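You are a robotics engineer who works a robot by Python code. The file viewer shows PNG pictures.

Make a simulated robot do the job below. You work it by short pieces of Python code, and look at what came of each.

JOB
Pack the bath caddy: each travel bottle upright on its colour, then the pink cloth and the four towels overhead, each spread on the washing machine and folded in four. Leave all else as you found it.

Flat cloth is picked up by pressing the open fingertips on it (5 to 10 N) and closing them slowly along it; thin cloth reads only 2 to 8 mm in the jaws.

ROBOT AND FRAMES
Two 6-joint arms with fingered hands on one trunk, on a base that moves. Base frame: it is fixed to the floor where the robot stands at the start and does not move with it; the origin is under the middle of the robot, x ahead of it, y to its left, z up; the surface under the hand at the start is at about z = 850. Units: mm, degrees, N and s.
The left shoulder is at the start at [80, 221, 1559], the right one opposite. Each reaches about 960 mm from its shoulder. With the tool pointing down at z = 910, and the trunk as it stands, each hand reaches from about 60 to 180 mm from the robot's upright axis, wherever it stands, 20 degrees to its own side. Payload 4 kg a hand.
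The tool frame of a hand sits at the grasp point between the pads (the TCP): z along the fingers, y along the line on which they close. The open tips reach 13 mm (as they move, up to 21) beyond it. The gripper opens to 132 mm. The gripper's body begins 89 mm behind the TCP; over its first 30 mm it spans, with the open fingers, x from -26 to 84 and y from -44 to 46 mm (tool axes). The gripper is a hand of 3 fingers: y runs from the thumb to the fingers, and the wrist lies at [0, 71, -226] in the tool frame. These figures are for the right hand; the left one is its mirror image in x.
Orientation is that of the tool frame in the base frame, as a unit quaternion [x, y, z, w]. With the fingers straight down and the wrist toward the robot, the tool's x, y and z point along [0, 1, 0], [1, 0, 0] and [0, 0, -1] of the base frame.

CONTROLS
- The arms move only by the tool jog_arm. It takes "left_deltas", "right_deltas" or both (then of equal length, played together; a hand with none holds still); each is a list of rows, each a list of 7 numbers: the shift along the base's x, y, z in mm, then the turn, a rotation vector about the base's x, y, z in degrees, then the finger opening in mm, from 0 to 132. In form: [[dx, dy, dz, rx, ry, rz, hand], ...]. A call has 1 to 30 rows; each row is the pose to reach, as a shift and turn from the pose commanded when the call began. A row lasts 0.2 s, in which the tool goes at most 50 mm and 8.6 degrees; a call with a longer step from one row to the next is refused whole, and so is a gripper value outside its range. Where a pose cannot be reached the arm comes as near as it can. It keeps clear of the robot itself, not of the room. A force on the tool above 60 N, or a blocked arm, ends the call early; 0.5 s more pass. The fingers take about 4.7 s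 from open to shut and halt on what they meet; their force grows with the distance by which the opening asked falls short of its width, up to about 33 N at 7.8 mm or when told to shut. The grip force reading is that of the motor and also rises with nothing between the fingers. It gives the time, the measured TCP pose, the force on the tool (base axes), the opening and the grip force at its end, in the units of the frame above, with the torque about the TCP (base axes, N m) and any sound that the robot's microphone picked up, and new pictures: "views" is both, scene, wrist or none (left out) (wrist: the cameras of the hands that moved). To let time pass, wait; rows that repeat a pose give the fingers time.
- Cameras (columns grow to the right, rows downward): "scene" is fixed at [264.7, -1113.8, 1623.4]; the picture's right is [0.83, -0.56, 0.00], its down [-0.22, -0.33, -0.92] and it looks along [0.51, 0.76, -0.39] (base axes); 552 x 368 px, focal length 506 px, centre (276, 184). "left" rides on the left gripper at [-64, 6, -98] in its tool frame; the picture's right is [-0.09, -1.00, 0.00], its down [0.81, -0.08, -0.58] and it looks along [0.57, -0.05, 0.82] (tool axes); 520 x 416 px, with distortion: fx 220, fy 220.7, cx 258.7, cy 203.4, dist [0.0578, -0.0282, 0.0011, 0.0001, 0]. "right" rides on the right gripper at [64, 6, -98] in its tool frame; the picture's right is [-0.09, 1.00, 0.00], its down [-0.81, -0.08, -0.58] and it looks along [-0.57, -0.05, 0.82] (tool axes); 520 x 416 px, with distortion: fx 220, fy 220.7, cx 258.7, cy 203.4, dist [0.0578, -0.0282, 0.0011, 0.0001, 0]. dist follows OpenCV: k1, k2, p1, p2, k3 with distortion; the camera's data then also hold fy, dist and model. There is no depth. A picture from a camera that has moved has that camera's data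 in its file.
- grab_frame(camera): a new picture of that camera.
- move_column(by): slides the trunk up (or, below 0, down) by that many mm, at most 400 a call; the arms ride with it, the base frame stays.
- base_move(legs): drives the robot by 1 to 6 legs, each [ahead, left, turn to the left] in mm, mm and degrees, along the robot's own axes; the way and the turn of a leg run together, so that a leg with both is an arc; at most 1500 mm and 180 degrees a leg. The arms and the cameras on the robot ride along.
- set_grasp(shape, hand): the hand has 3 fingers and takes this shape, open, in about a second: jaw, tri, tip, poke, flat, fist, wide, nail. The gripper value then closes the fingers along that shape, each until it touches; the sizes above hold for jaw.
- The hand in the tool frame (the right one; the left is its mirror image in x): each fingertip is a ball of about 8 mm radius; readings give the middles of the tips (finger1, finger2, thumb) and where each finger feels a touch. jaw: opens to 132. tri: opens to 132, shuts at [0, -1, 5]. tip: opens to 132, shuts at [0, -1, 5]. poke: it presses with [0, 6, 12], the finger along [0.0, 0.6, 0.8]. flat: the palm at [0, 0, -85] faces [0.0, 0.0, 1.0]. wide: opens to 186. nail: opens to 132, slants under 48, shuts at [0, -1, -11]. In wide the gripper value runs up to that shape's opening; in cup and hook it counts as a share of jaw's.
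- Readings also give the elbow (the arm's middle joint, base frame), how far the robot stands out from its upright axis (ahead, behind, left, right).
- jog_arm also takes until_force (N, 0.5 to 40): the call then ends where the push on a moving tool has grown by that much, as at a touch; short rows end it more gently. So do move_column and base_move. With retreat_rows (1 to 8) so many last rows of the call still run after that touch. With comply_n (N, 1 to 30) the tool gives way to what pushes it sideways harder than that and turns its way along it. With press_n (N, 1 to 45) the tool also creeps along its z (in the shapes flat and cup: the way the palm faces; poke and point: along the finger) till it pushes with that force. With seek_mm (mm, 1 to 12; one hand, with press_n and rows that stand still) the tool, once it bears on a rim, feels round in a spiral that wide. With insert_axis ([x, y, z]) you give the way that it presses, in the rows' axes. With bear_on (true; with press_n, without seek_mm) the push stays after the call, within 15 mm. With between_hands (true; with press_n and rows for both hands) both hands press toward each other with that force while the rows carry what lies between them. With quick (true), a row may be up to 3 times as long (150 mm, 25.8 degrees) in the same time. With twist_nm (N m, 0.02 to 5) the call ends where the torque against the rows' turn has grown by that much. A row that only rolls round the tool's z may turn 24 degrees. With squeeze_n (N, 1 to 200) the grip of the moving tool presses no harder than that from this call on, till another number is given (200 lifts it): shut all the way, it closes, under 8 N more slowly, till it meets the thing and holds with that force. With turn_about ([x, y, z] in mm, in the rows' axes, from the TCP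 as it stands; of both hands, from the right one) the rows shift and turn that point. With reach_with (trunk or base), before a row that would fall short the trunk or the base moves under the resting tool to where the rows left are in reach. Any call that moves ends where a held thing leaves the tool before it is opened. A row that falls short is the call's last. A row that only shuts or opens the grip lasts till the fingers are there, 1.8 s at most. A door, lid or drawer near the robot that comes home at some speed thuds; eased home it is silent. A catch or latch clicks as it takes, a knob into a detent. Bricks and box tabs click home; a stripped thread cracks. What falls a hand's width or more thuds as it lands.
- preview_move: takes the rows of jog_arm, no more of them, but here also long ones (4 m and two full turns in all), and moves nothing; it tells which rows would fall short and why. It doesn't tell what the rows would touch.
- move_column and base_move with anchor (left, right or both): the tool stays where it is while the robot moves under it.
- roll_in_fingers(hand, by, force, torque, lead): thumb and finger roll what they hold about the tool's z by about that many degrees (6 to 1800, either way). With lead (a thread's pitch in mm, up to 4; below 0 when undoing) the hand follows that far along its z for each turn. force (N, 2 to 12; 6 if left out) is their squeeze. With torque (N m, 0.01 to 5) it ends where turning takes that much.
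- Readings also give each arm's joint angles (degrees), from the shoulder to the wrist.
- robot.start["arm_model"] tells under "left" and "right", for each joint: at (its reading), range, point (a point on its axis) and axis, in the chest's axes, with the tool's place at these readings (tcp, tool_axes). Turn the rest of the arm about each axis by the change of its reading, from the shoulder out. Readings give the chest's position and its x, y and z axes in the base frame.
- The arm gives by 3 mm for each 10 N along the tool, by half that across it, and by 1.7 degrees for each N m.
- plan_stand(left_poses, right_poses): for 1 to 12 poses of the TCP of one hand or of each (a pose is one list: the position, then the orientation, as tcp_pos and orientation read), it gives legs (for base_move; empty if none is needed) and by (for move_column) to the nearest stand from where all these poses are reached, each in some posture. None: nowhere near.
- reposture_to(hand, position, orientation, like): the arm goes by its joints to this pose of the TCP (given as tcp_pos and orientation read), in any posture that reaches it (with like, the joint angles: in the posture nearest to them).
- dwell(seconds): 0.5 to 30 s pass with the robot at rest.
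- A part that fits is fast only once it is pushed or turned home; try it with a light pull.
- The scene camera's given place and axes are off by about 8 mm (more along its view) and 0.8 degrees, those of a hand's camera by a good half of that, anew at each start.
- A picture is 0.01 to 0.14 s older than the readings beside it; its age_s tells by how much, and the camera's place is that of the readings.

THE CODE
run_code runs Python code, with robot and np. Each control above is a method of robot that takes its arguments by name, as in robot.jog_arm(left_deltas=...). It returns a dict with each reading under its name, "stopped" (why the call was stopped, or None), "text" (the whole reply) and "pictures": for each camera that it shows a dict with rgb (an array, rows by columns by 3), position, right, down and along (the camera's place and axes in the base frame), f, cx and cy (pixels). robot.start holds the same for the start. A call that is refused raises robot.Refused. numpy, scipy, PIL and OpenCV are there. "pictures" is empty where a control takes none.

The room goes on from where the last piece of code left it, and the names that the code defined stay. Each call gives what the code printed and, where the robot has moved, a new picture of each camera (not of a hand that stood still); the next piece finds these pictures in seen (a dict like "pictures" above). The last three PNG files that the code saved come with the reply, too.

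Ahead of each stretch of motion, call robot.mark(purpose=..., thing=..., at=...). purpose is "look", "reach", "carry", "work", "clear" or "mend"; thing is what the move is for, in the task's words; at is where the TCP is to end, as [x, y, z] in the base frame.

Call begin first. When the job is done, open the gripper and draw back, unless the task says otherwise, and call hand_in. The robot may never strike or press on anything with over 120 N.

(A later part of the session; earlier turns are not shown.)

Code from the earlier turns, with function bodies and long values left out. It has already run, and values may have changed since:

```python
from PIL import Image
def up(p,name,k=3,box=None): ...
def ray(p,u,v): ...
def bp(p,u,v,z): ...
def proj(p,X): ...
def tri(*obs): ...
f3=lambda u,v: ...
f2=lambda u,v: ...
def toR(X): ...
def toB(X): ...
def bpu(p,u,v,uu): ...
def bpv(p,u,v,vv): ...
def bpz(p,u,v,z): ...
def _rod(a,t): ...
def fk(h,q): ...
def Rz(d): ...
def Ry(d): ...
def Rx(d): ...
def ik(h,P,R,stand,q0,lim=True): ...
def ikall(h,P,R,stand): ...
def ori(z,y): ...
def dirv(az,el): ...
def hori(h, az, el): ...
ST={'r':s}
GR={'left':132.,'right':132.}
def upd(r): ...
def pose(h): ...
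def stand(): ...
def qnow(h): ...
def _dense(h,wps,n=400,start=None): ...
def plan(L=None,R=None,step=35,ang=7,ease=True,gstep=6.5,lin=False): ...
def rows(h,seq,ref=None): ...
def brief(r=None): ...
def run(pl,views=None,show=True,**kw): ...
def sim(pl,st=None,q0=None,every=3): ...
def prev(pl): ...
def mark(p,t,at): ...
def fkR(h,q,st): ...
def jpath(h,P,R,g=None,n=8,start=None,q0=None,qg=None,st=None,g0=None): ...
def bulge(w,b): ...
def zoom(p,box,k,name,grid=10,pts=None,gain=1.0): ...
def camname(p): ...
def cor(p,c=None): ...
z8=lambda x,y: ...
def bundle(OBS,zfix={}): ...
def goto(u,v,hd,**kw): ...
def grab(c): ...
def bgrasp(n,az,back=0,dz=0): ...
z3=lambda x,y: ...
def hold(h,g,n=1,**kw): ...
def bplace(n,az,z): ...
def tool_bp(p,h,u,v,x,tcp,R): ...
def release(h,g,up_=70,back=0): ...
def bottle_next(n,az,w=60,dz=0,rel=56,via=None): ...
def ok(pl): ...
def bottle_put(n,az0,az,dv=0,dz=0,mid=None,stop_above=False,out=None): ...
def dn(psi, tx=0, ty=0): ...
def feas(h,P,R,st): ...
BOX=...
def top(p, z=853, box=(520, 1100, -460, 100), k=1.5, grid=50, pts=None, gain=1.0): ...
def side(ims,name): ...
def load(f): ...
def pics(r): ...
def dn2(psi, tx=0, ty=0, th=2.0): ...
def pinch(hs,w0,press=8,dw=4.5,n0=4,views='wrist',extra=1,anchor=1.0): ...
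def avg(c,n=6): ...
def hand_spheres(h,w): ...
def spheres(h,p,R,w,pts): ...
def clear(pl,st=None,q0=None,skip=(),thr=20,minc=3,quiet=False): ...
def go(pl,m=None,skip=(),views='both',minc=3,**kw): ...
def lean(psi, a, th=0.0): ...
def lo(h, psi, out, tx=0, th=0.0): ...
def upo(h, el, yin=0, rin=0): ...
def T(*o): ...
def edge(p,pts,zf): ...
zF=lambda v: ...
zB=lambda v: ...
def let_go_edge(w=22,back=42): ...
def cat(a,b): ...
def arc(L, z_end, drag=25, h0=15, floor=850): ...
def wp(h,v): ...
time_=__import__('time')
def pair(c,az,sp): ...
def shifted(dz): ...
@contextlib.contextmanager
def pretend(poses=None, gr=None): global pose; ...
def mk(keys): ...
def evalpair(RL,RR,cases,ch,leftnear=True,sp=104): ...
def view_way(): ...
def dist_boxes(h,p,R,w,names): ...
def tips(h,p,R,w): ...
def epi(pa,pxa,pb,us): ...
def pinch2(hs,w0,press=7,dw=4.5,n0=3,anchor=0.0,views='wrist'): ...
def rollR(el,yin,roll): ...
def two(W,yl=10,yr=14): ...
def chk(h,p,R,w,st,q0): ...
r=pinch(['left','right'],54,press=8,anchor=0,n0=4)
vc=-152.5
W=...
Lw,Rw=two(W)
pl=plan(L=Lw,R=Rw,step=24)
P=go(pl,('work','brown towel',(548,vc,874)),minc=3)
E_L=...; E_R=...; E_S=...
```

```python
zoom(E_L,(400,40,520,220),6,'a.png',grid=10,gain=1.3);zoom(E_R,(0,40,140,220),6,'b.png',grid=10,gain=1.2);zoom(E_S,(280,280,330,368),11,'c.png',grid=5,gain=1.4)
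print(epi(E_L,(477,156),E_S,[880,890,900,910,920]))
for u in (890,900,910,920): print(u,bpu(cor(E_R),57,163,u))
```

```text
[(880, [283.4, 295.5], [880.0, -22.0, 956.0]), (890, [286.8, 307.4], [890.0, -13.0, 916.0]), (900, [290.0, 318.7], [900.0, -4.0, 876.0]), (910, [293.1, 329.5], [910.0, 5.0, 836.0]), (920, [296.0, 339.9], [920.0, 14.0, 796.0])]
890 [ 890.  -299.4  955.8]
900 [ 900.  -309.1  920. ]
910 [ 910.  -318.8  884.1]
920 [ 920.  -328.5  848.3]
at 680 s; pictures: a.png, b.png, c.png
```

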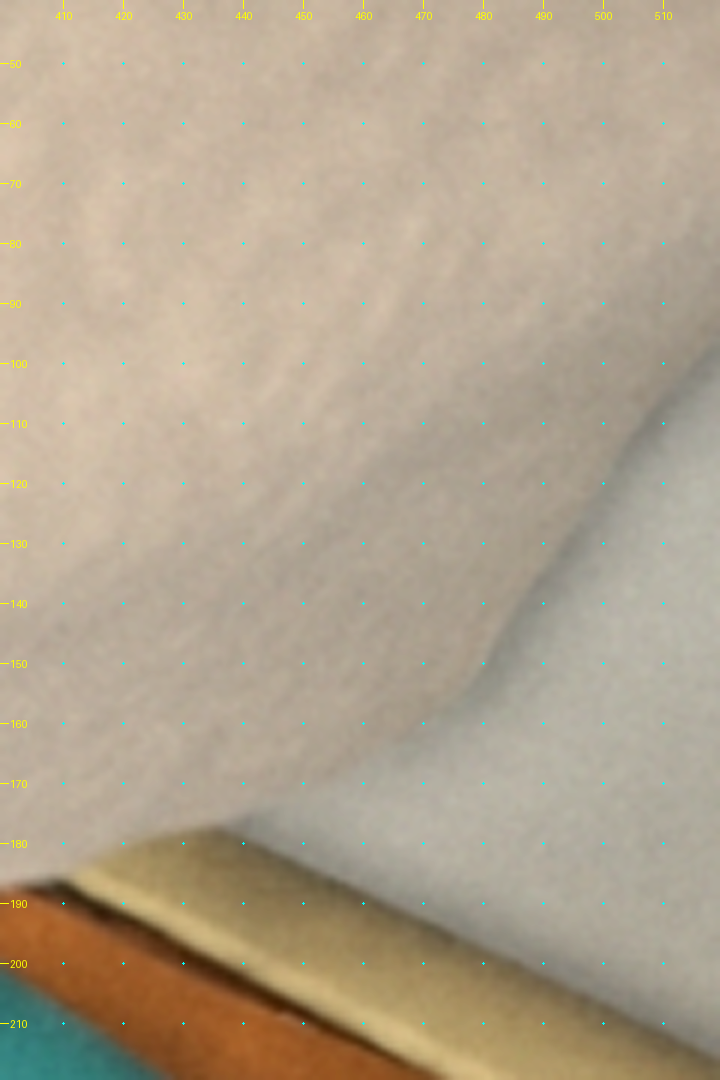

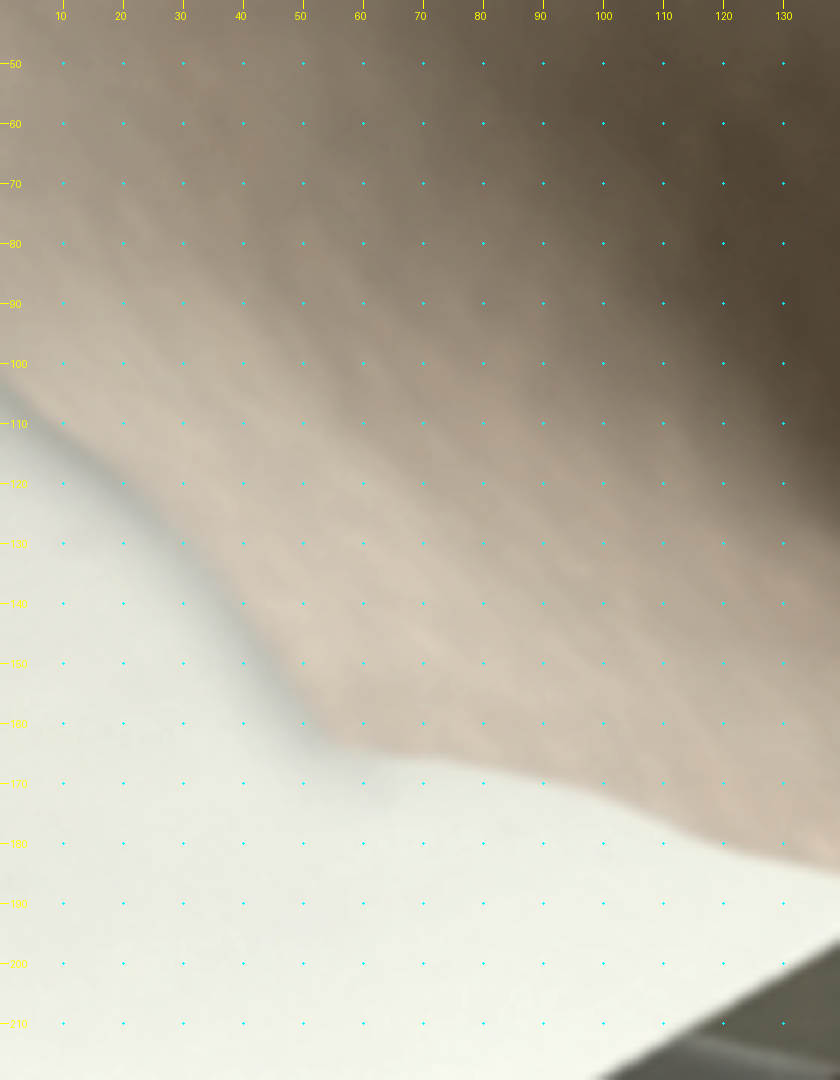

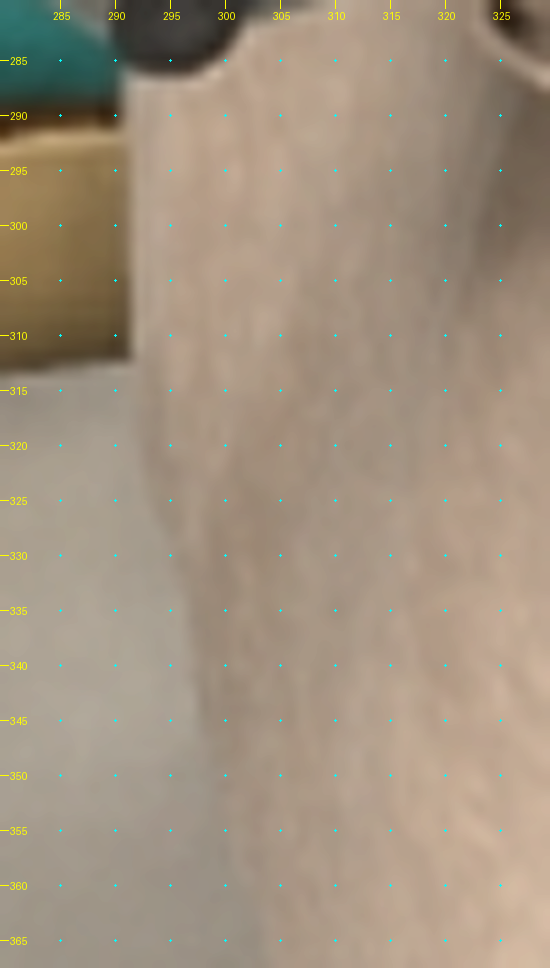

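```python
W=[(862,vc,1187,-30,257,0,0),(824,vc,1166,-31,257,0,0),(782,vc,1137,-32,257,0,0),(722,vc,1090,-33,257,0,0)]
Lw,Rw=two(W);pl=plan(L=Lw,R=Rw,step=22)
P=go(pl,('work','brown towel',(552,vc,874)),minc=3)
if P:
    F_L,F_R,F_S=avg('left',3),avg('right',3),avg('scene',5)
    side([Image.fromarray(F_L['rgb']).resize((780,624)),Image.fromarray(F_R['rgb']).resize((780,624))],'b.png');zoom(F_S,(180,230,360,368),6,'a.png',grid=10,gain=1.3)
```

```text
left 11 rows ikerr 0.0 qmin [ -17.   -4.  104.   -5. -108.    9.] qmax [ -12.   23.  122.   -4. -102.   15.] maxdq 3.0
right 11 rows ikerr 0.0 qmin [ -16.   -5.  105.   -5. -108.    9.] qmax [ -11.   22.  123.   -4. -101.   14.] maxdq 3.0
arm-arm 77 row 4
{} GOOD
t 682.4 stopped None stand [ 175.8 -148.5    0.  1522. ]
  left [ 721.5  -24.3 1090.8] z [0.84, 0.0, -0.54] y [0.54, 0.0, 0.84] w 9.5 gf 33.0 F [-0.5 -0.1 -3. ] q [ -18.   -5.  123.   -5. -102.   16.]
  right [ 722.1 -280.5 1089.7] z [0.84, -0.0, -0.54] y [0.54, 0.0, 0.84] w 9.9 gf 33.1 F [1.  2.4 0.4] q [ -16.   -5.  124.   -5. -102.   14.]
   | left joints allow a turn about the tool's z of: [190.0, -150.0]
   | right joints allow a turn about the tool's z of: [150.0, -190.0]
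at 683 s; pictures: scene, right, left, b.png, a.png
```

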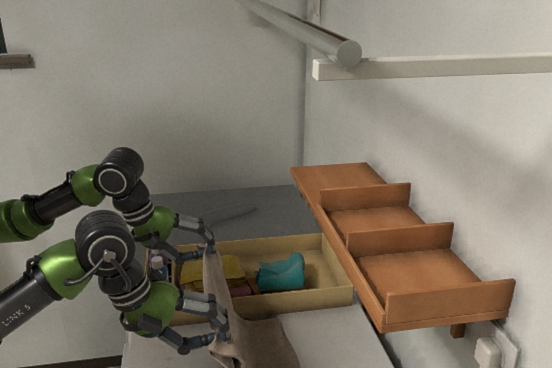

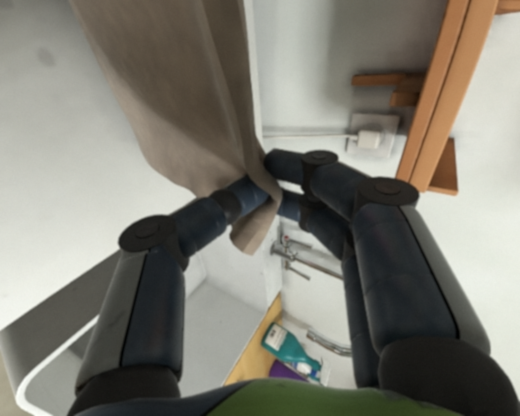

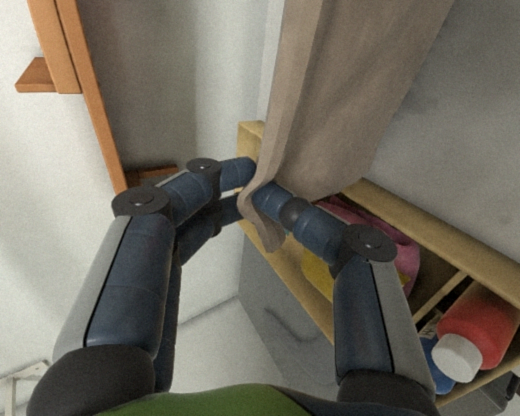

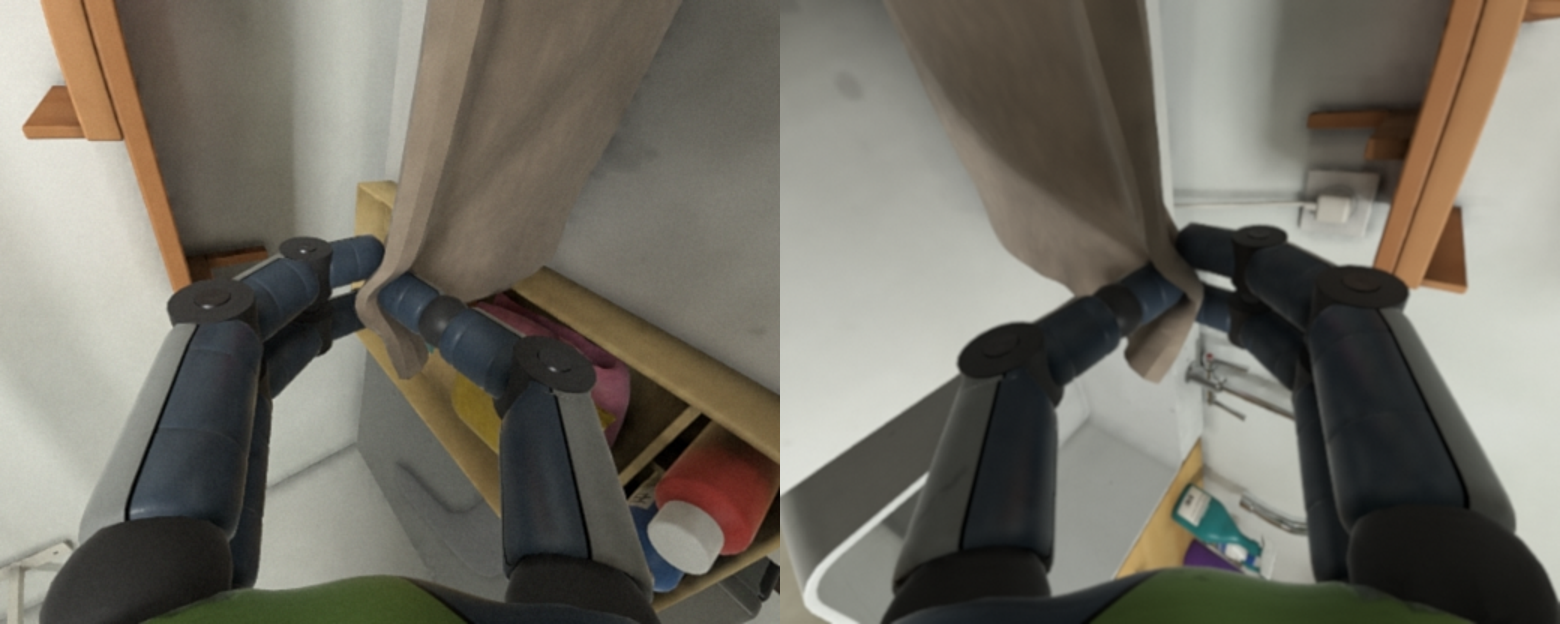

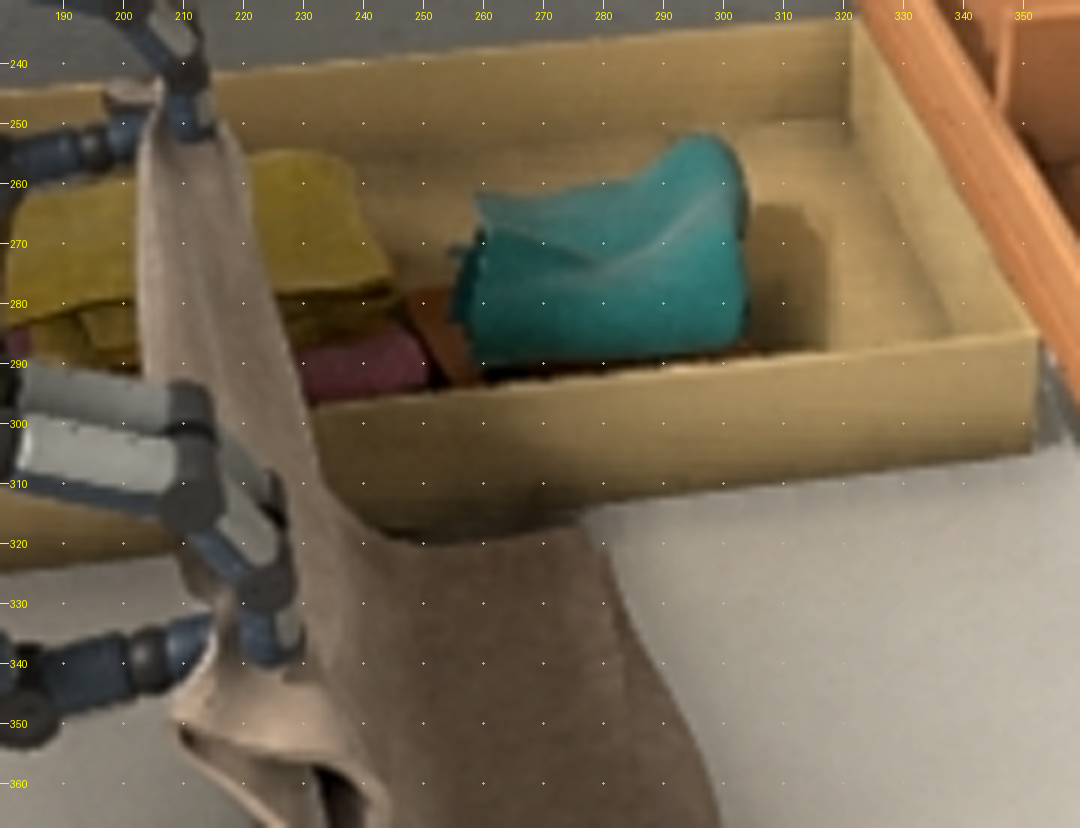

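```python
for px in [(276,317),(281,330),(284,350),(287,365),(293,350),(299,366)]: print(px,bpz(cor(F_S),*px,858))
W=[(628,vc,996,-37,257,0,0),(574,vc,920,-40,258,0,0),(546,vc,873,-42,259,0,0)]
Lw,Rw=two(W);pl=plan(L=Lw,R=Rw,step=24)
P=go(pl,('work','brown towel',(546,vc,873)),minc=3)
if P:
    G_L,G_R,G_S=avg('left',3),avg('right',3),avg('scene',5);bx=(500,950,-380,80)
    side([top(G_L,box=bx,k=1.6,z=858,gain=1.3),top(G_R,box=bx,k=1.6,z=858,gain=1.3)],'b.png');zoom(G_S,(100,260,320,368),5,'a.png',grid=10,gain=1.3)
```

```text
(276, 317) [874.2  30.2 858. ]
(281, 330) [876.4 -17.3 858. ]
(284, 350) [869.6 -82.1 858. ]
(287, 365) [ 866.5 -126.8  858. ]
(293, 350) [888.7 -85.8 858. ]
(299, 366) [ 890.3 -134.3  858. ]
left 13 rows ikerr 0.0 qmin [ -30.  -27.  107.   -5. -101.   16.] qmax [-18.  -6. 123.  -4. -73.  30.] maxdq 3.0
right 13 rows ikerr 0.0 qmin [ -27.  -28.  108.   -5. -101.   15.] qmax [-16.  -7. 123.  -4. -73.  28.] maxdq 3.0
arm-arm 76 row 0
{('left', 'wm'): (6, 'row', 12, 'sph', 10), ('right', 'wm'): (6, 'row', 12, 'sph', 10)} GOOD
t 686.9 stopped None stand [ 175.8 -148.5    0.  1522. ]
  left [546.5 -22.9 872.3] z [0.74, -0.0, -0.67] y [0.67, 0.0, 0.74] w 9.5 gf 33.2 F [-1.1 -1.  -1.8] q [-30. -27. 108.  -4. -73.  31.]
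  right [ 545.9 -282.4  873. ] z [0.74, 0.0, -0.67] y [0.67, -0.0, 0.74] w 9.9 gf 33.5 F [0.7 2.4 0.7] q [-27. -28. 108.  -4. -73.  28.]
   | left joints allow a turn about the tool's z of: [220.0, -110.0]
   | right joints allow a turn about the tool's z of: [120.0, -210.0]
at 687 s; pictures: scene, right, left, b.png, a.png
```

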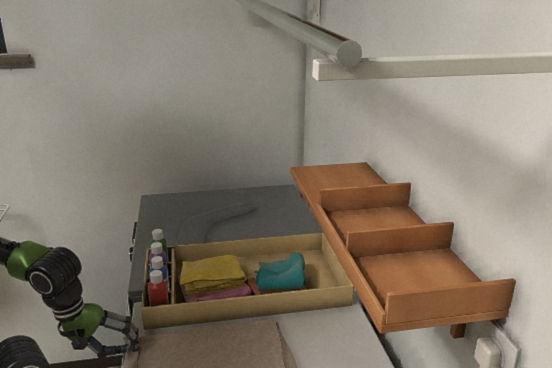

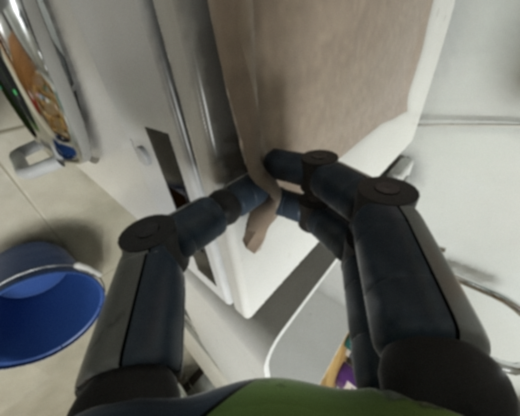

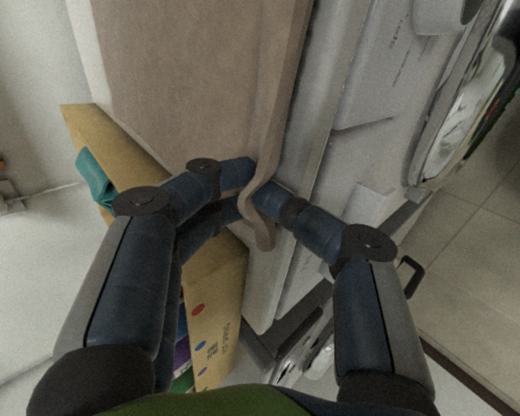

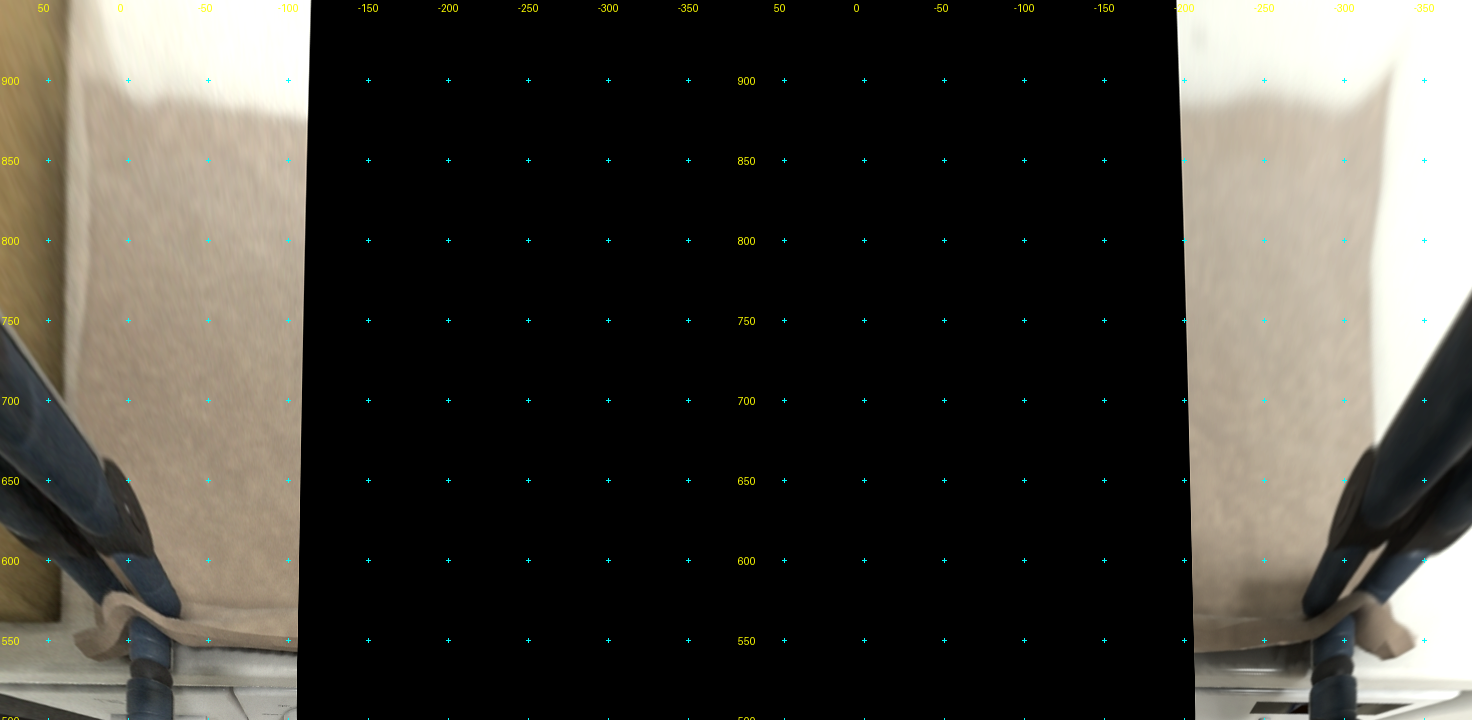

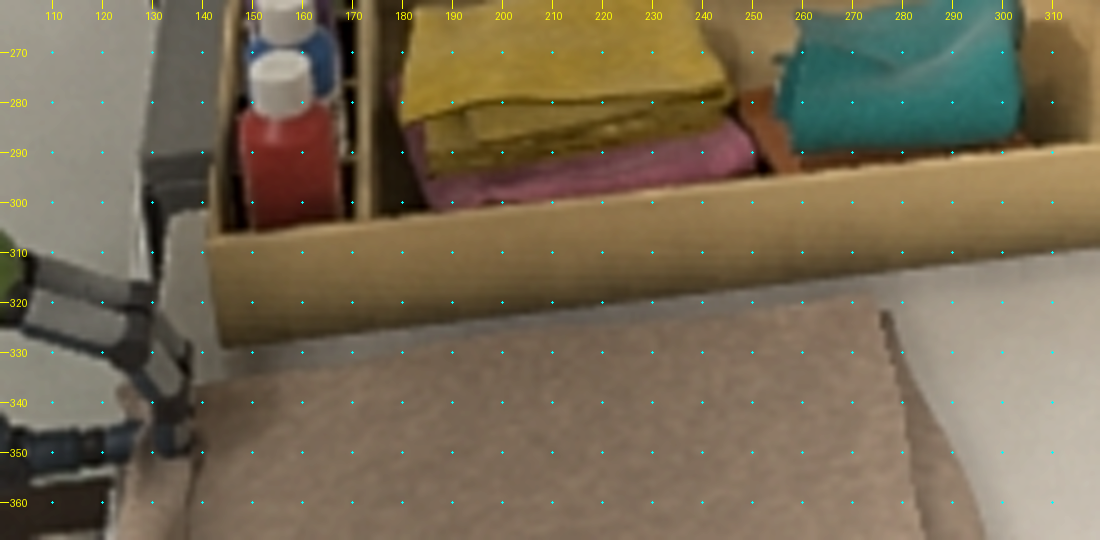

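```python
pL,RL=pose('left');pR,RR=pose('right');yl=RL[:,1];yr=RR[:,1]
GR['left']=GR['right']=10
Lw=[(pL+yl*8+[0,0,-2],RL,26),(pL+yl*9+[-24,0,-3],RL,30),(pL+yl*9+[-50,0,6],RL,33),([510,-50,940],upo('left',-52,6)@Rz(28),42),([565,-110,1000],dn2(65,16,0,th=1),52),([603,-147,1012],dn2(90,3,0,th=2.2),58)]
Rw=[(pR+yr*8+[0,0,-2],RR,26),(pR+yr*9+[-24,0,-3],RR,30),(pR+yr*9+[-50,0,6],RR,33),([540,-280,945],upo('right',-52,6)@Rz(-30),42),([690,-235,1000],dn2(-70,18,0,th=1),52),([783,-147,1012],dn2(-90,2,0,th=2.2),58)]
pl=plan(L=Lw,R=Rw,step=32)
print(clear(pl,minc=0),ok(pl))
for ch in (1411,1380,1350):
  for bv in (150,175):
    s2=(176,bv,0,ch);o=[]
    for h,p,R in (('left',(726,bv,996),dn2(90,8,0,th=0)),('right',(906,bv,996),dn2(-90,18,0,th=0)),('left',(726,230,940),dn2(90,8,0,th=0)),('right',(906,230,940),dn2(-90,18,0,th=0))):
        q,e,c=chk(h,p,R,0,s2,[0,30,70,40 if h=='left' else -40,-80,-90 if h=='left' else 90]);o.append((int(q[2]),int(q[4]),round(e,1),c))
    print(ch,bv,o)
```

```text
left 29 rows ikerr 0.0 qmin [ -39.  -33.  107.  -11. -108.   13.] qmax [-24.  -0. 123.  33. -73. 121.] maxdq 8.0
right 29 rows ikerr 0.0 qmin [ -34.  -34.   76.  -13. -111.    1.] qmax [-11.  26. 121.  36. -73. 110.] maxdq 8.0
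arm-arm 36 row 25
{('left', 'wm'): (-1, 'row', 2, 'sph', 10), ('right', 'wm'): (0, 'row', 2, 'sph', 10)} NOT CLEAR
False True
1411 150 [(111, -39, 306.4, {}), (69, -81, 0.0, {'shelf': 5, 'brL': 16}), (106, -24, 309.0, {'stack': 20}), (53, -67, 0.0, {'orange': 0})]
1411 175 [(111, -39, 306.4, {}), (69, -81, 0.0, {'shelf': 5, 'brL': 14}), (105, -26, 303.0, {'stack': 20}), (56, -69, 0.0, {'orange': 0})]
1380 150 [(123, -115, 313.5, {}), (72, -85, 0.0, {'shelf': 5, 'brL': 16}), (126, -115, 356.7, {'stack': 20}), (58, -71, 0.0, {'orange': 0})]
1380 175 [(123, -115, 313.5, {}), (72, -85, 0.0, {'shelf': 5, 'brL': 14}), (112, -31, 312.1, {'stack': 20}), (61, -73, 0.0, {'orange': 0})]
1350 150 [(124, -115, 299.2, {}), (74, -88, 0.0, {'shelf': 5, 'brL': 16}), (127, -115, 341.1, {'stack': 20}), (61, -75, 0.0, {'orange': 0})]
1350 175 [(124, -115, 299.2, {}), (74, -88, 0.0, {'shelf': 5, 'brL': 14}), (126, -115, 335.9, {'stack': 20}), (64, -77, 0.0, {'orange': 0})]
at 687 s; pictures: scene
```

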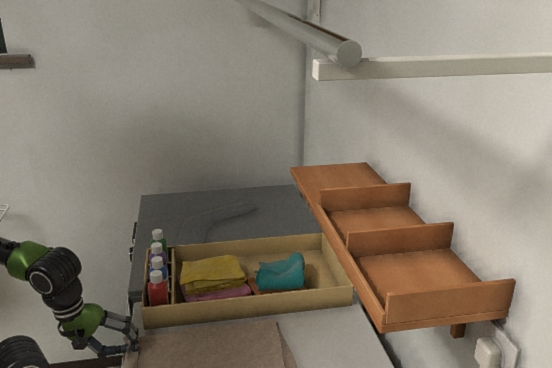

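```python
Lw=[(pL+yl*8+[0,0,1],RL,26),(pL+yl*9+[-24,0,2],RL,30),(pL+yl*9+[-50,0,9],RL,33)]+Lw[3:]
Rw=[(pR+yr*8+[0,0,0],RR,26),(pR+yr*9+[-24,0,1],RR,30),(pR+yr*9+[-50,0,8],RR,33)]+Rw[3:]
pl=plan(L=Lw,R=Rw,step=32)
P=go(pl,('clear','brown towel',(693,-147,1012)),minc=1)
if P:
    H_L,H_R,H_S=avg('left',3),avg('right',3),avg('scene',5);bx=(480,950,-380,80)
    side([top(H_L,box=bx,k=1.7,z=858,gain=1.2),top(H_R,box=bx,k=1.7,z=858,gain=1.2)],'b.png');zoom(H_S,(100,260,320,368),5,'a.png',grid=10,gain=1.3)
```

```text
left 29 rows ikerr 0.0 qmin [ -39.  -33.  107.  -11. -108.   13.] qmax [-24.  -0. 123.  33. -74. 121.] maxdq 7.0
right 29 rows ikerr 0.0 qmin [ -34.  -34.   76.  -13. -111.    1.] qmax [-11.  26. 121.  36. -73. 110.] maxdq 8.0
arm-arm 36 row 25
{('left', 'wm'): (2, 'row', 0, 'sph', 10), ('right', 'wm'): (2, 'row', 0, 'sph', 10)} GOOD
t 693.5 stopped None stand [ 175.8 -148.5    0.  1522. ]
  left [ 602.9 -146.8 1011.9] z [0.04, 0.04, -1.0] y [0.0, 1.0, 0.04] w 56.6 gf 0.1 F [-1.2  0.2 -0.1] q [-26.  -0. 112.  32. -91. 121.]
  right [ 783.5 -146.4 1012.2] z [0.03, -0.04, -1.0] y [0.0, -1.0, 0.04] w 56.0 gf 0.0 F [ 0.8  0.6 -0.1] q [-17.  26.  78.  35. -89. 110.]
   | left joints allow a turn about the tool's z of: [40.0, -50.0]
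   | right joints allow a turn about the tool's z of: [60.0, -50.0]
at 693 s; pictures: scene, right, left, b.png, a.png
```

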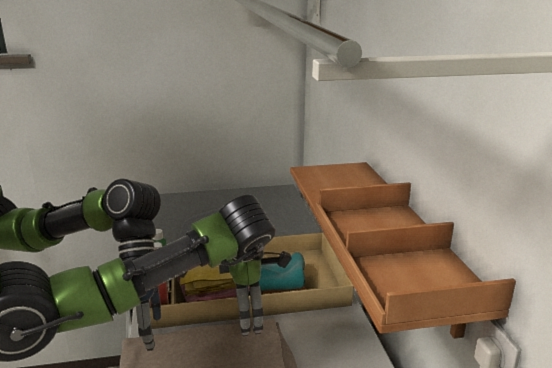

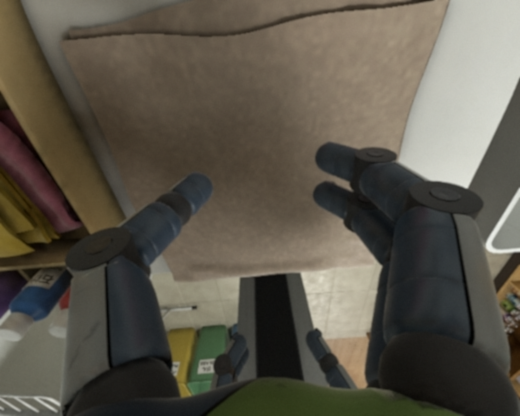

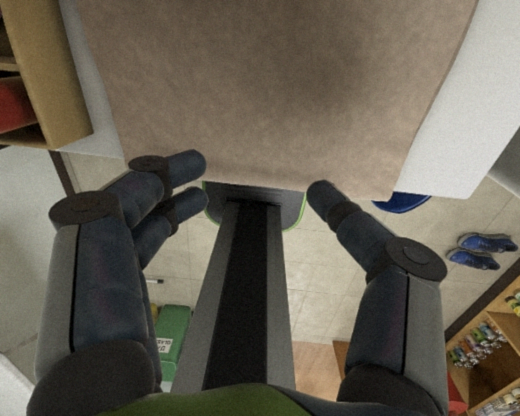

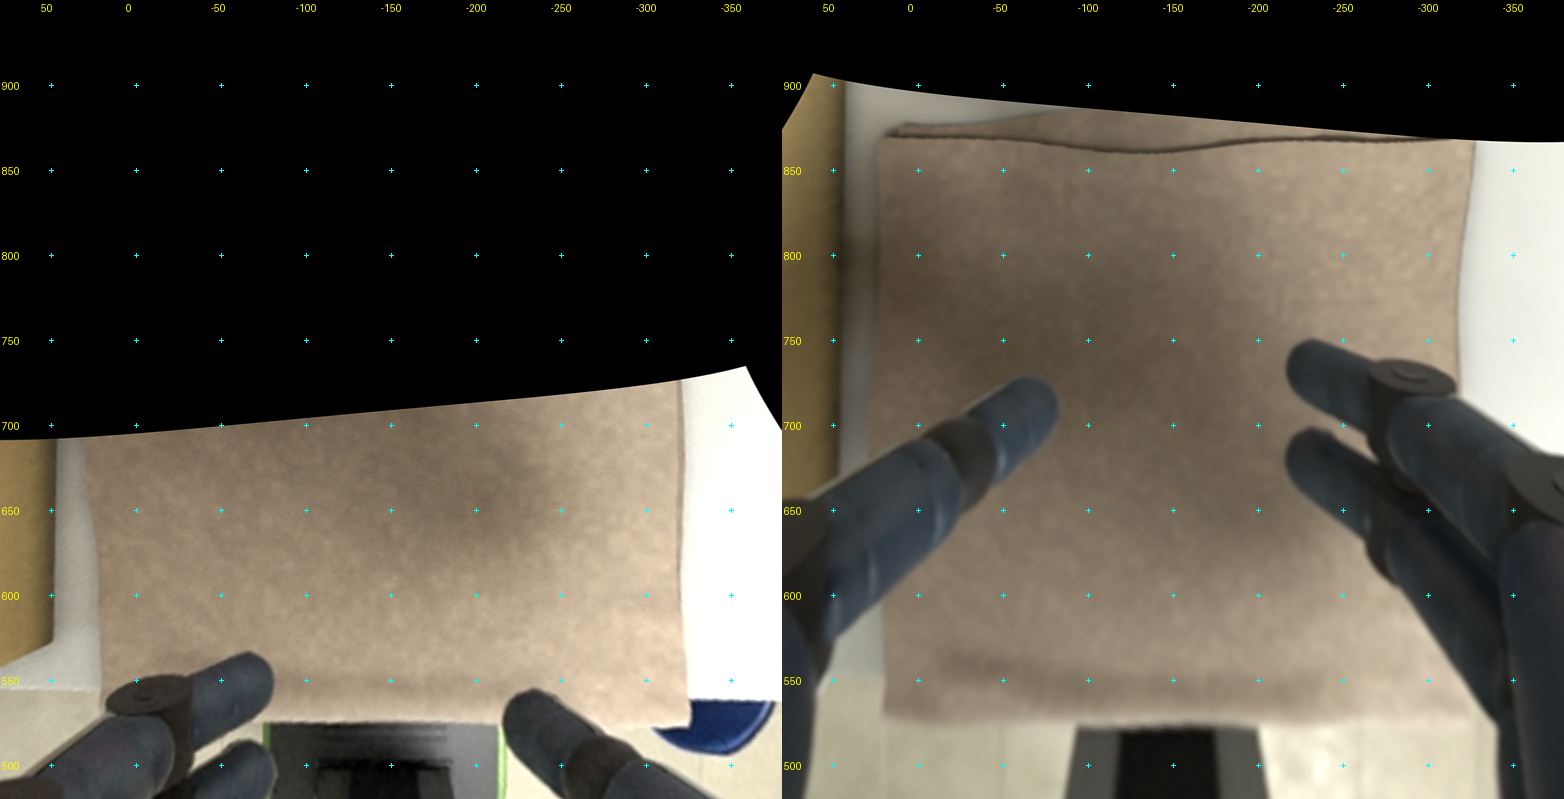

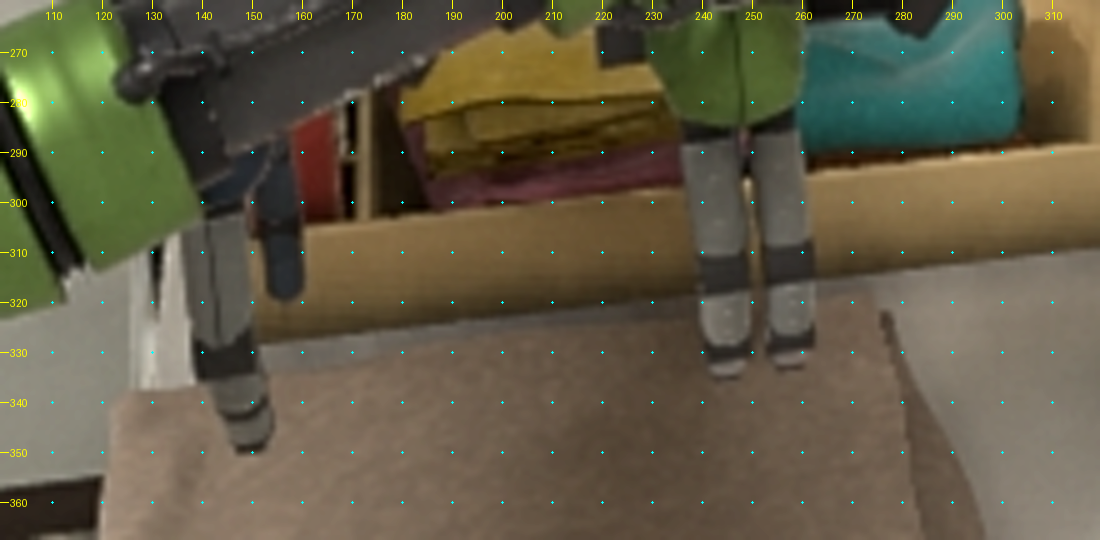

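```python
BOX['orange']=([830,63,850],[978,218,922])
for ch in (1411,1380):
  for bv in (150,175):
    s2=(176,bv,0,ch);o=[]
    for h,p,R in (('left',(731,bv,990),dn2(90,8,0,th=0)),('right',(903,bv,990),dn2(-90,16,0,th=0)),('left',(731,230,945),dn2(90,8,0,th=0)),('right',(903,230,945),dn2(-90,16,0,th=0))):
        q,e,c=chk(h,p,R,0,s2,[0,30,70,35,-80,110]);o.append((int(q[2]),int(q[4]),round(e,1),c))
    print(ch,bv,o)
s2=(176,-148.5,0,1411)
for z in (990,1000,1010):
  for u in (850,880,903):
    print(z,u,[ (t,chk('right',(u,-150,z),dn2(-90,t,0,th=0),0,s2,[0,30,70,35,-80,110])[1:]) for t in (10,16,24)])
for h,p,R in (('left',(603,-155,866),dn2(90,2,0,th=2.2)),('right',(775,-155,866),dn2(-90,0,0,th=2.2)),('left',(680,-150,1005),dn2(90,6,0,th=0)),('right',(850,-150,1005),dn2(-90,12,0,th=0))):
    print(chk(h,p,R,0,s2,[0,30,70,35,-80,110]))
```

```text
1411 150 [(102, -97, 0.0, {}), (67, -82, 0.0, {'shelf': 12, 'brL': 14}), (102, -98, 0.0, {}), (52, -69, 0.0, {'orange': 7})]
1411 175 [(102, -97, 0.0, {}), (67, -82, 0.0, {'shelf': 12, 'brL': 13}), (101, -96, 0.0, {}), (56, -71, 0.0, {'orange': 7})]
1380 150 [(105, -101, 0.0, {}), (70, -85, 0.0, {'shelf': 12, 'brL': 14}), (105, -101, 0.0, {}), (57, -73, 0.0, {'orange': 7})]
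1380 175 [(105, -101, 0.0, {}), (70, -85, 0.0, {'shelf': 12, 'brL': 13}), (104, -99, 0.0, {}), (60, -75, 0.0, {'orange': 7})]
990 850 [(10, (4.767951690851265e-13, {})), (16, (1.98170393097714e-13, {})), (24, (5.665052192610604e-12, {}))]
990 880 [(10, (3.366011019000051e-13, {'shelf': 18, 'lip': 18})), (16, (4.13857490841942e-12, {'shelf': 18, 'lip': 18})), (24, (1.6110667975770542e-13, {}))]
990 903 [(10, (1.8356121223410237e-13, {'shelf': 17, 'lip': 17})), (16, (3.526172459207653e-13, {'shelf': 12, 'lip': 12})), (24, (7.982142568611965e-13, {'shelf': 12, 'lip': 12}))]
1000 850 [(10, (3.200009419626225e-13, {})), (16, (2.8387935505207357e-13, {})), (24, (1.0066929370939236e-11, {}))]
1000 880 [(10, (2.581104461781732e-13, {'shelf': 8, 'lip': 8})), (16, (2.231485083877093e-12, {'shelf': 10, 'lip': 10})), (24, (5.343622207567709e-13, {'shelf': 21, 'lip': 21}))]
1000 903 [(10, (1.521926543759383e-13, {'shelf': 7, 'lip': 7})), (16, (1.222354457369458e-13, {'shelf': 2, 'lip': 2})), (24, (6.992614185121472e-13, {'shelf': 3, 'lip': 3}))]
1010 850 [(10, (1.2625677986055136e-13, {'shelf': 21, 'lip': 21})), (16, (4.646241782140531e-13, {})), (24, (2.56829764591472e-13, {}))]
1010 880 [(10, (2.87903247408616e-13, {'shelf': -1, 'lip': -1})), (16, (1.4852981565682582e-12, {'shelf': 4, 'lip': 4})), (24, (7.662333312654995e-13, {'shelf': 18, 'lip': 18}))]
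1010 903 [(10, (1.4472787766767486e-13, {'shelf': -3, 'lip': -3})), (16, (1.3958773024792309e-13, {'shelf': -8, 'lip': -8})), (24, (4.3148194189851706e-13, {'shelf': -4, 'lip': -4}))]
(array([-26.1,  -0.2, 106. ,  32.7, -86.2, 119. ]), 2.961101964181647e-12, {'wm': 3})
(array([-16.4,  25.5,  71.3,  36.2, -85.7, 107.3]), 3.4955475382218363e-13, {'wm': 3})
(array([ -20.8,   14.2,  111.9,   35.9, -101.9,  124. ]), 3.802661290655014e-13, {})
(array([-15.2,  33.5,  80.5,  35.4, -90.7, 108.9]), 1.9984238913615232e-13, {})
at 693 s; pictures: none, as the robot has not moved
```

```python
mark('reach','brown towel',(690,-155,866))
r=upd(robot.move_column(by=1411-stand()[3]));brief(r)
RL=dn2(90,2,0,th=2.2);RR=dn2(-90,1,0,th=2.2)
pl=plan(L=[([602,-155,874],RL,60)],R=[([777,-155,874],RR,60)],step=18)
P=go(pl,views=None)
if P is not None and not ST['r']['stopped']:
    mark('work','brown towel',(690,-155,866))
    r=pinch(['left','right'],60,press=8,anchor=0,n0=4);P=pics(r)
    side([Image.fromarray(P['left']['rgb']).resize((780,624)),Image.fromarray(P['right']['rgb']).resize((780,624))],'b.png')
```

```text
t 695.5 stopped None stand [ 175.8 -148.5    0.  1411.1]
  left [ 603.1 -147.3  901.5] z [0.05, 0.04, -1.0] y [0.0, 1.0, 0.04] w 56.6 gf 0.0 F [-0.7 -0.2  0.6] q [-26.  -0. 113.  32. -91. 121.]
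  right [ 783.7 -146.4  901.3] z [0.03, -0.04, -1.0] y [0.0, -1.0, 0.04] w 56.0 gf 0.0 F [0.7 1.1 0.1] q [-17.  26.  78.  35. -89. 110.]
left 2 rows ikerr 0.0 qmin [-26.  -0. 107.  33. -89. 120.] qmax [-26.   0. 109.  33. -87. 120.] maxdq 2.0
right 2 rows ikerr 0.0 qmin [-17.  25.  73.  36. -87. 108.] qmax [-16.  26.  74.  36. -86. 109.] maxdq 1.0
arm-arm 54 row 1
{('left', 'wm'): (11, 'row', 1, 'sph', 10), ('right', 'wm'): (11, 'row', 1, 'sph', 10)} GOOD
t 697.3 stopped None stand [ 175.8 -148.5    0.  1411. ]
  left [ 601.3 -154.9  873.9] z [0.04, 0.04, -1.0] y [-0.01, 1.0, 0.04] w 59.7 gf 0.1 F [-0.4  0.2  0.2] q [-27.  -1. 108.  32. -87. 121.]
  right [ 777.2 -155.1  873.5] z [0.02, -0.04, -1.0] y [0.0, -1.0, 0.04] w 59.7 gf 0.1 F [0.8 1.6 0.1] q [-16.  24.  75.  36. -87. 108.]
   | left joints allow a turn about the tool's z of: [40.0, -40.0]
   | right joints allow a turn about the tool's z of: [60.0, -60.0]
t 704.9 stopped None stand [ 175.7 -148.6    0.  1411. ]
  left [ 602.5 -154.8  866.7] z [0.04, 0.04, -1.0] y [-0.01, 1.0, 0.04] w 12.9 gf 33.4 F [0.5 0.4 6.5] q [-27.  -1. 107.  32. -86. 120.]
  right [ 777.4 -155.7  866.4] z [0.02, -0.04, -1.0] y [0.0, -1.0, 0.04] w 15.8 gf 33.0 F [-0.7  0.3  6.7] q [-16.  24.  74.  36. -86. 107.]
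   | left joints allow a turn about the tool's z of: [40.0, -40.0]
   | right joints allow a turn about the tool's z of: [60.0, -60.0]
left tips [[-11.6, 10.9, 3.1], [12.0, 9.9, 3.4], [0.1, -10.3, 0.8]]
right tips [[11.6, 11.0, 3.4], [-11.8, 10.3, 2.7], [-0.1, -9.5, -0.2]]
at 705 s; pictures: scene, right, left, b.png
```

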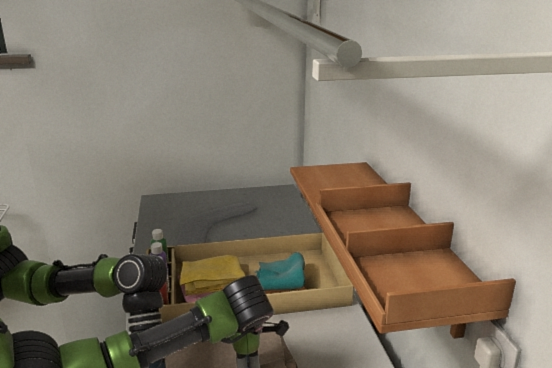

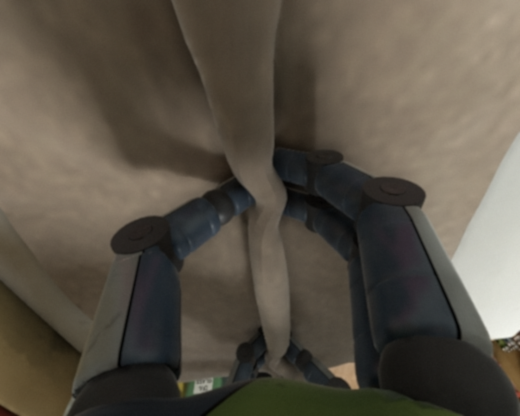

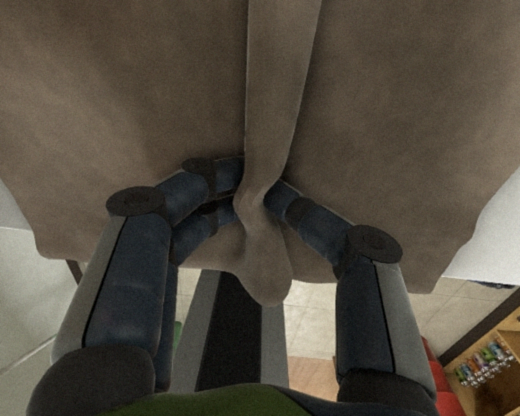

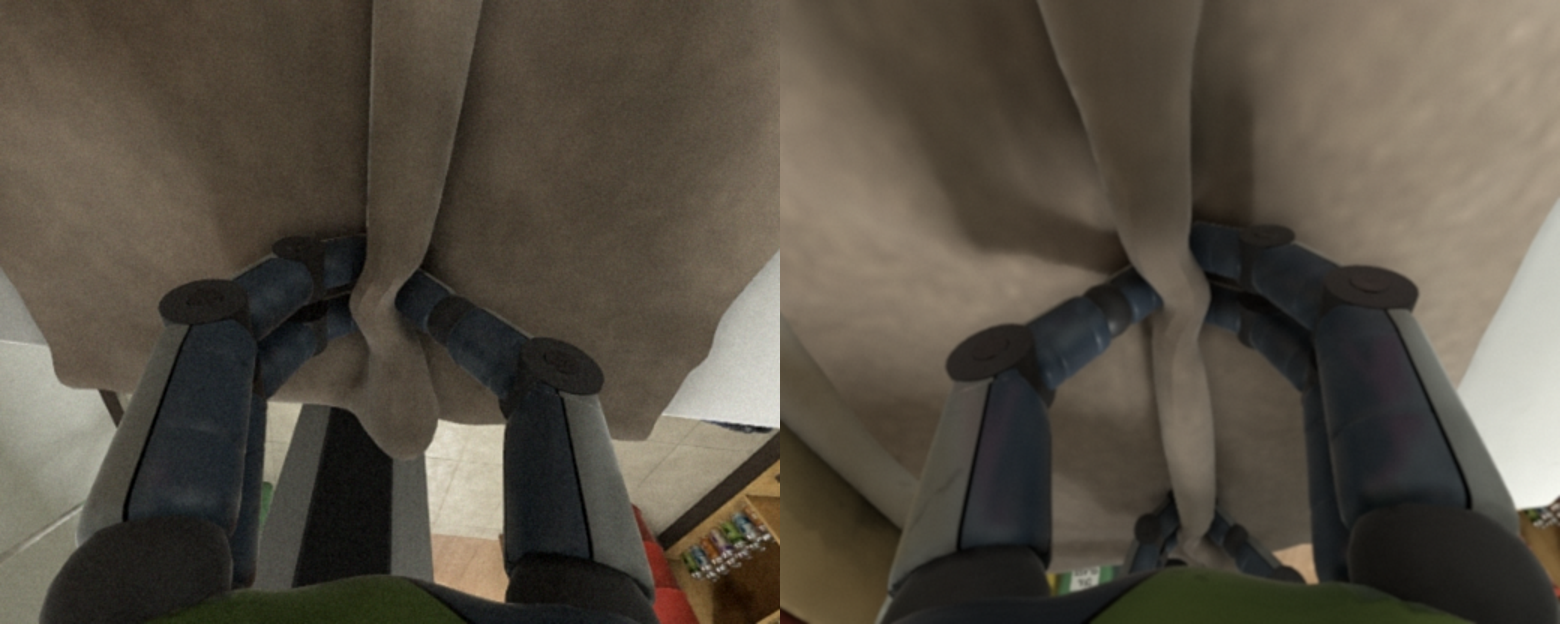

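```python
Lw=[([603,-155,915],dn2(90,2,0,th=1.5),0),([630,-153,975],dn2(90,3,0,th=1),0),([680,-148,1003],dn2(90,5,0,th=0),0),([729,-135,991],dn2(90,6,0,th=0),0)]
Rw=[([777,-155,915],dn2(-90,2,0,th=1.5),0),([803,-153,975],dn2(-90,6,0,th=1),0),([853,-148,1003],dn2(-90,10,0,th=0),0),([902,-135,991],dn2(-90,12,0,th=0),0)]
pl=plan(L=Lw,R=Rw,step=20)
P=go(pl,('work','brown towel',(815,-135,991)),minc=6)
if P:
    time_.sleep(1)
    I_L,I_R,I_S=avg('left',3),avg('right',3),avg('scene',5)
    side([Image.fromarray(I_L['rgb']).resize((780,624)),Image.fromarray(I_R['rgb']).resize((780,624))],'b.png');zoom(I_S,(140,240,380,368),5,'a.png',grid=10,gain=1.3)
```

```text
left 13 rows ikerr 0.0 qmin [ -26.   -0.  102.   33. -103.  118.] qmax [-17.  19. 116.  37. -87. 126.] maxdq 3.0
right 13 rows ikerr 0.0 qmin [-16.  25.  62.  36. -94. 104.] qmax [-15.  42.  84.  36. -83. 113.] maxdq 6.0
arm-arm 32 row 12
{('left', 'wm'): (14, 'row', 0, 'sph', 5), ('right', 'wm'): (14, 'row', 0, 'sph', 0), ('right', 'shelf'): (8, 'row', 10, 'sph', 19), ('right', 'lip'): (8, 'row', 10, 'sph', 19)} GOOD
t 708.2 stopped None stand [ 175.8 -148.5    0.  1411. ]
  left [ 728.6 -134.5  988.5] z [0.1, 0.0, -1.0] y [0.0, 1.0, 0.0] w 12.7 gf 33.1 F [-0.1 -0.1 -0.8] q [ -17.   18.  104.   37. -100.  119.]
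  right [ 902.  -134.8  987.5] z [0.2, 0.0, -0.98] y [-0.0, -1.0, -0.0] w 15.6 gf 32.5 F [0.5 1.3 0.1] q [-15.  41.  65.  36. -84. 104.]
   | left joints allow a turn about the tool's z of: [20.0, -50.0]
   | right joints allow a turn about the tool's z of: [60.0, -70.0]
at 709 s; pictures: scene, right, left, b.png, a.png
```

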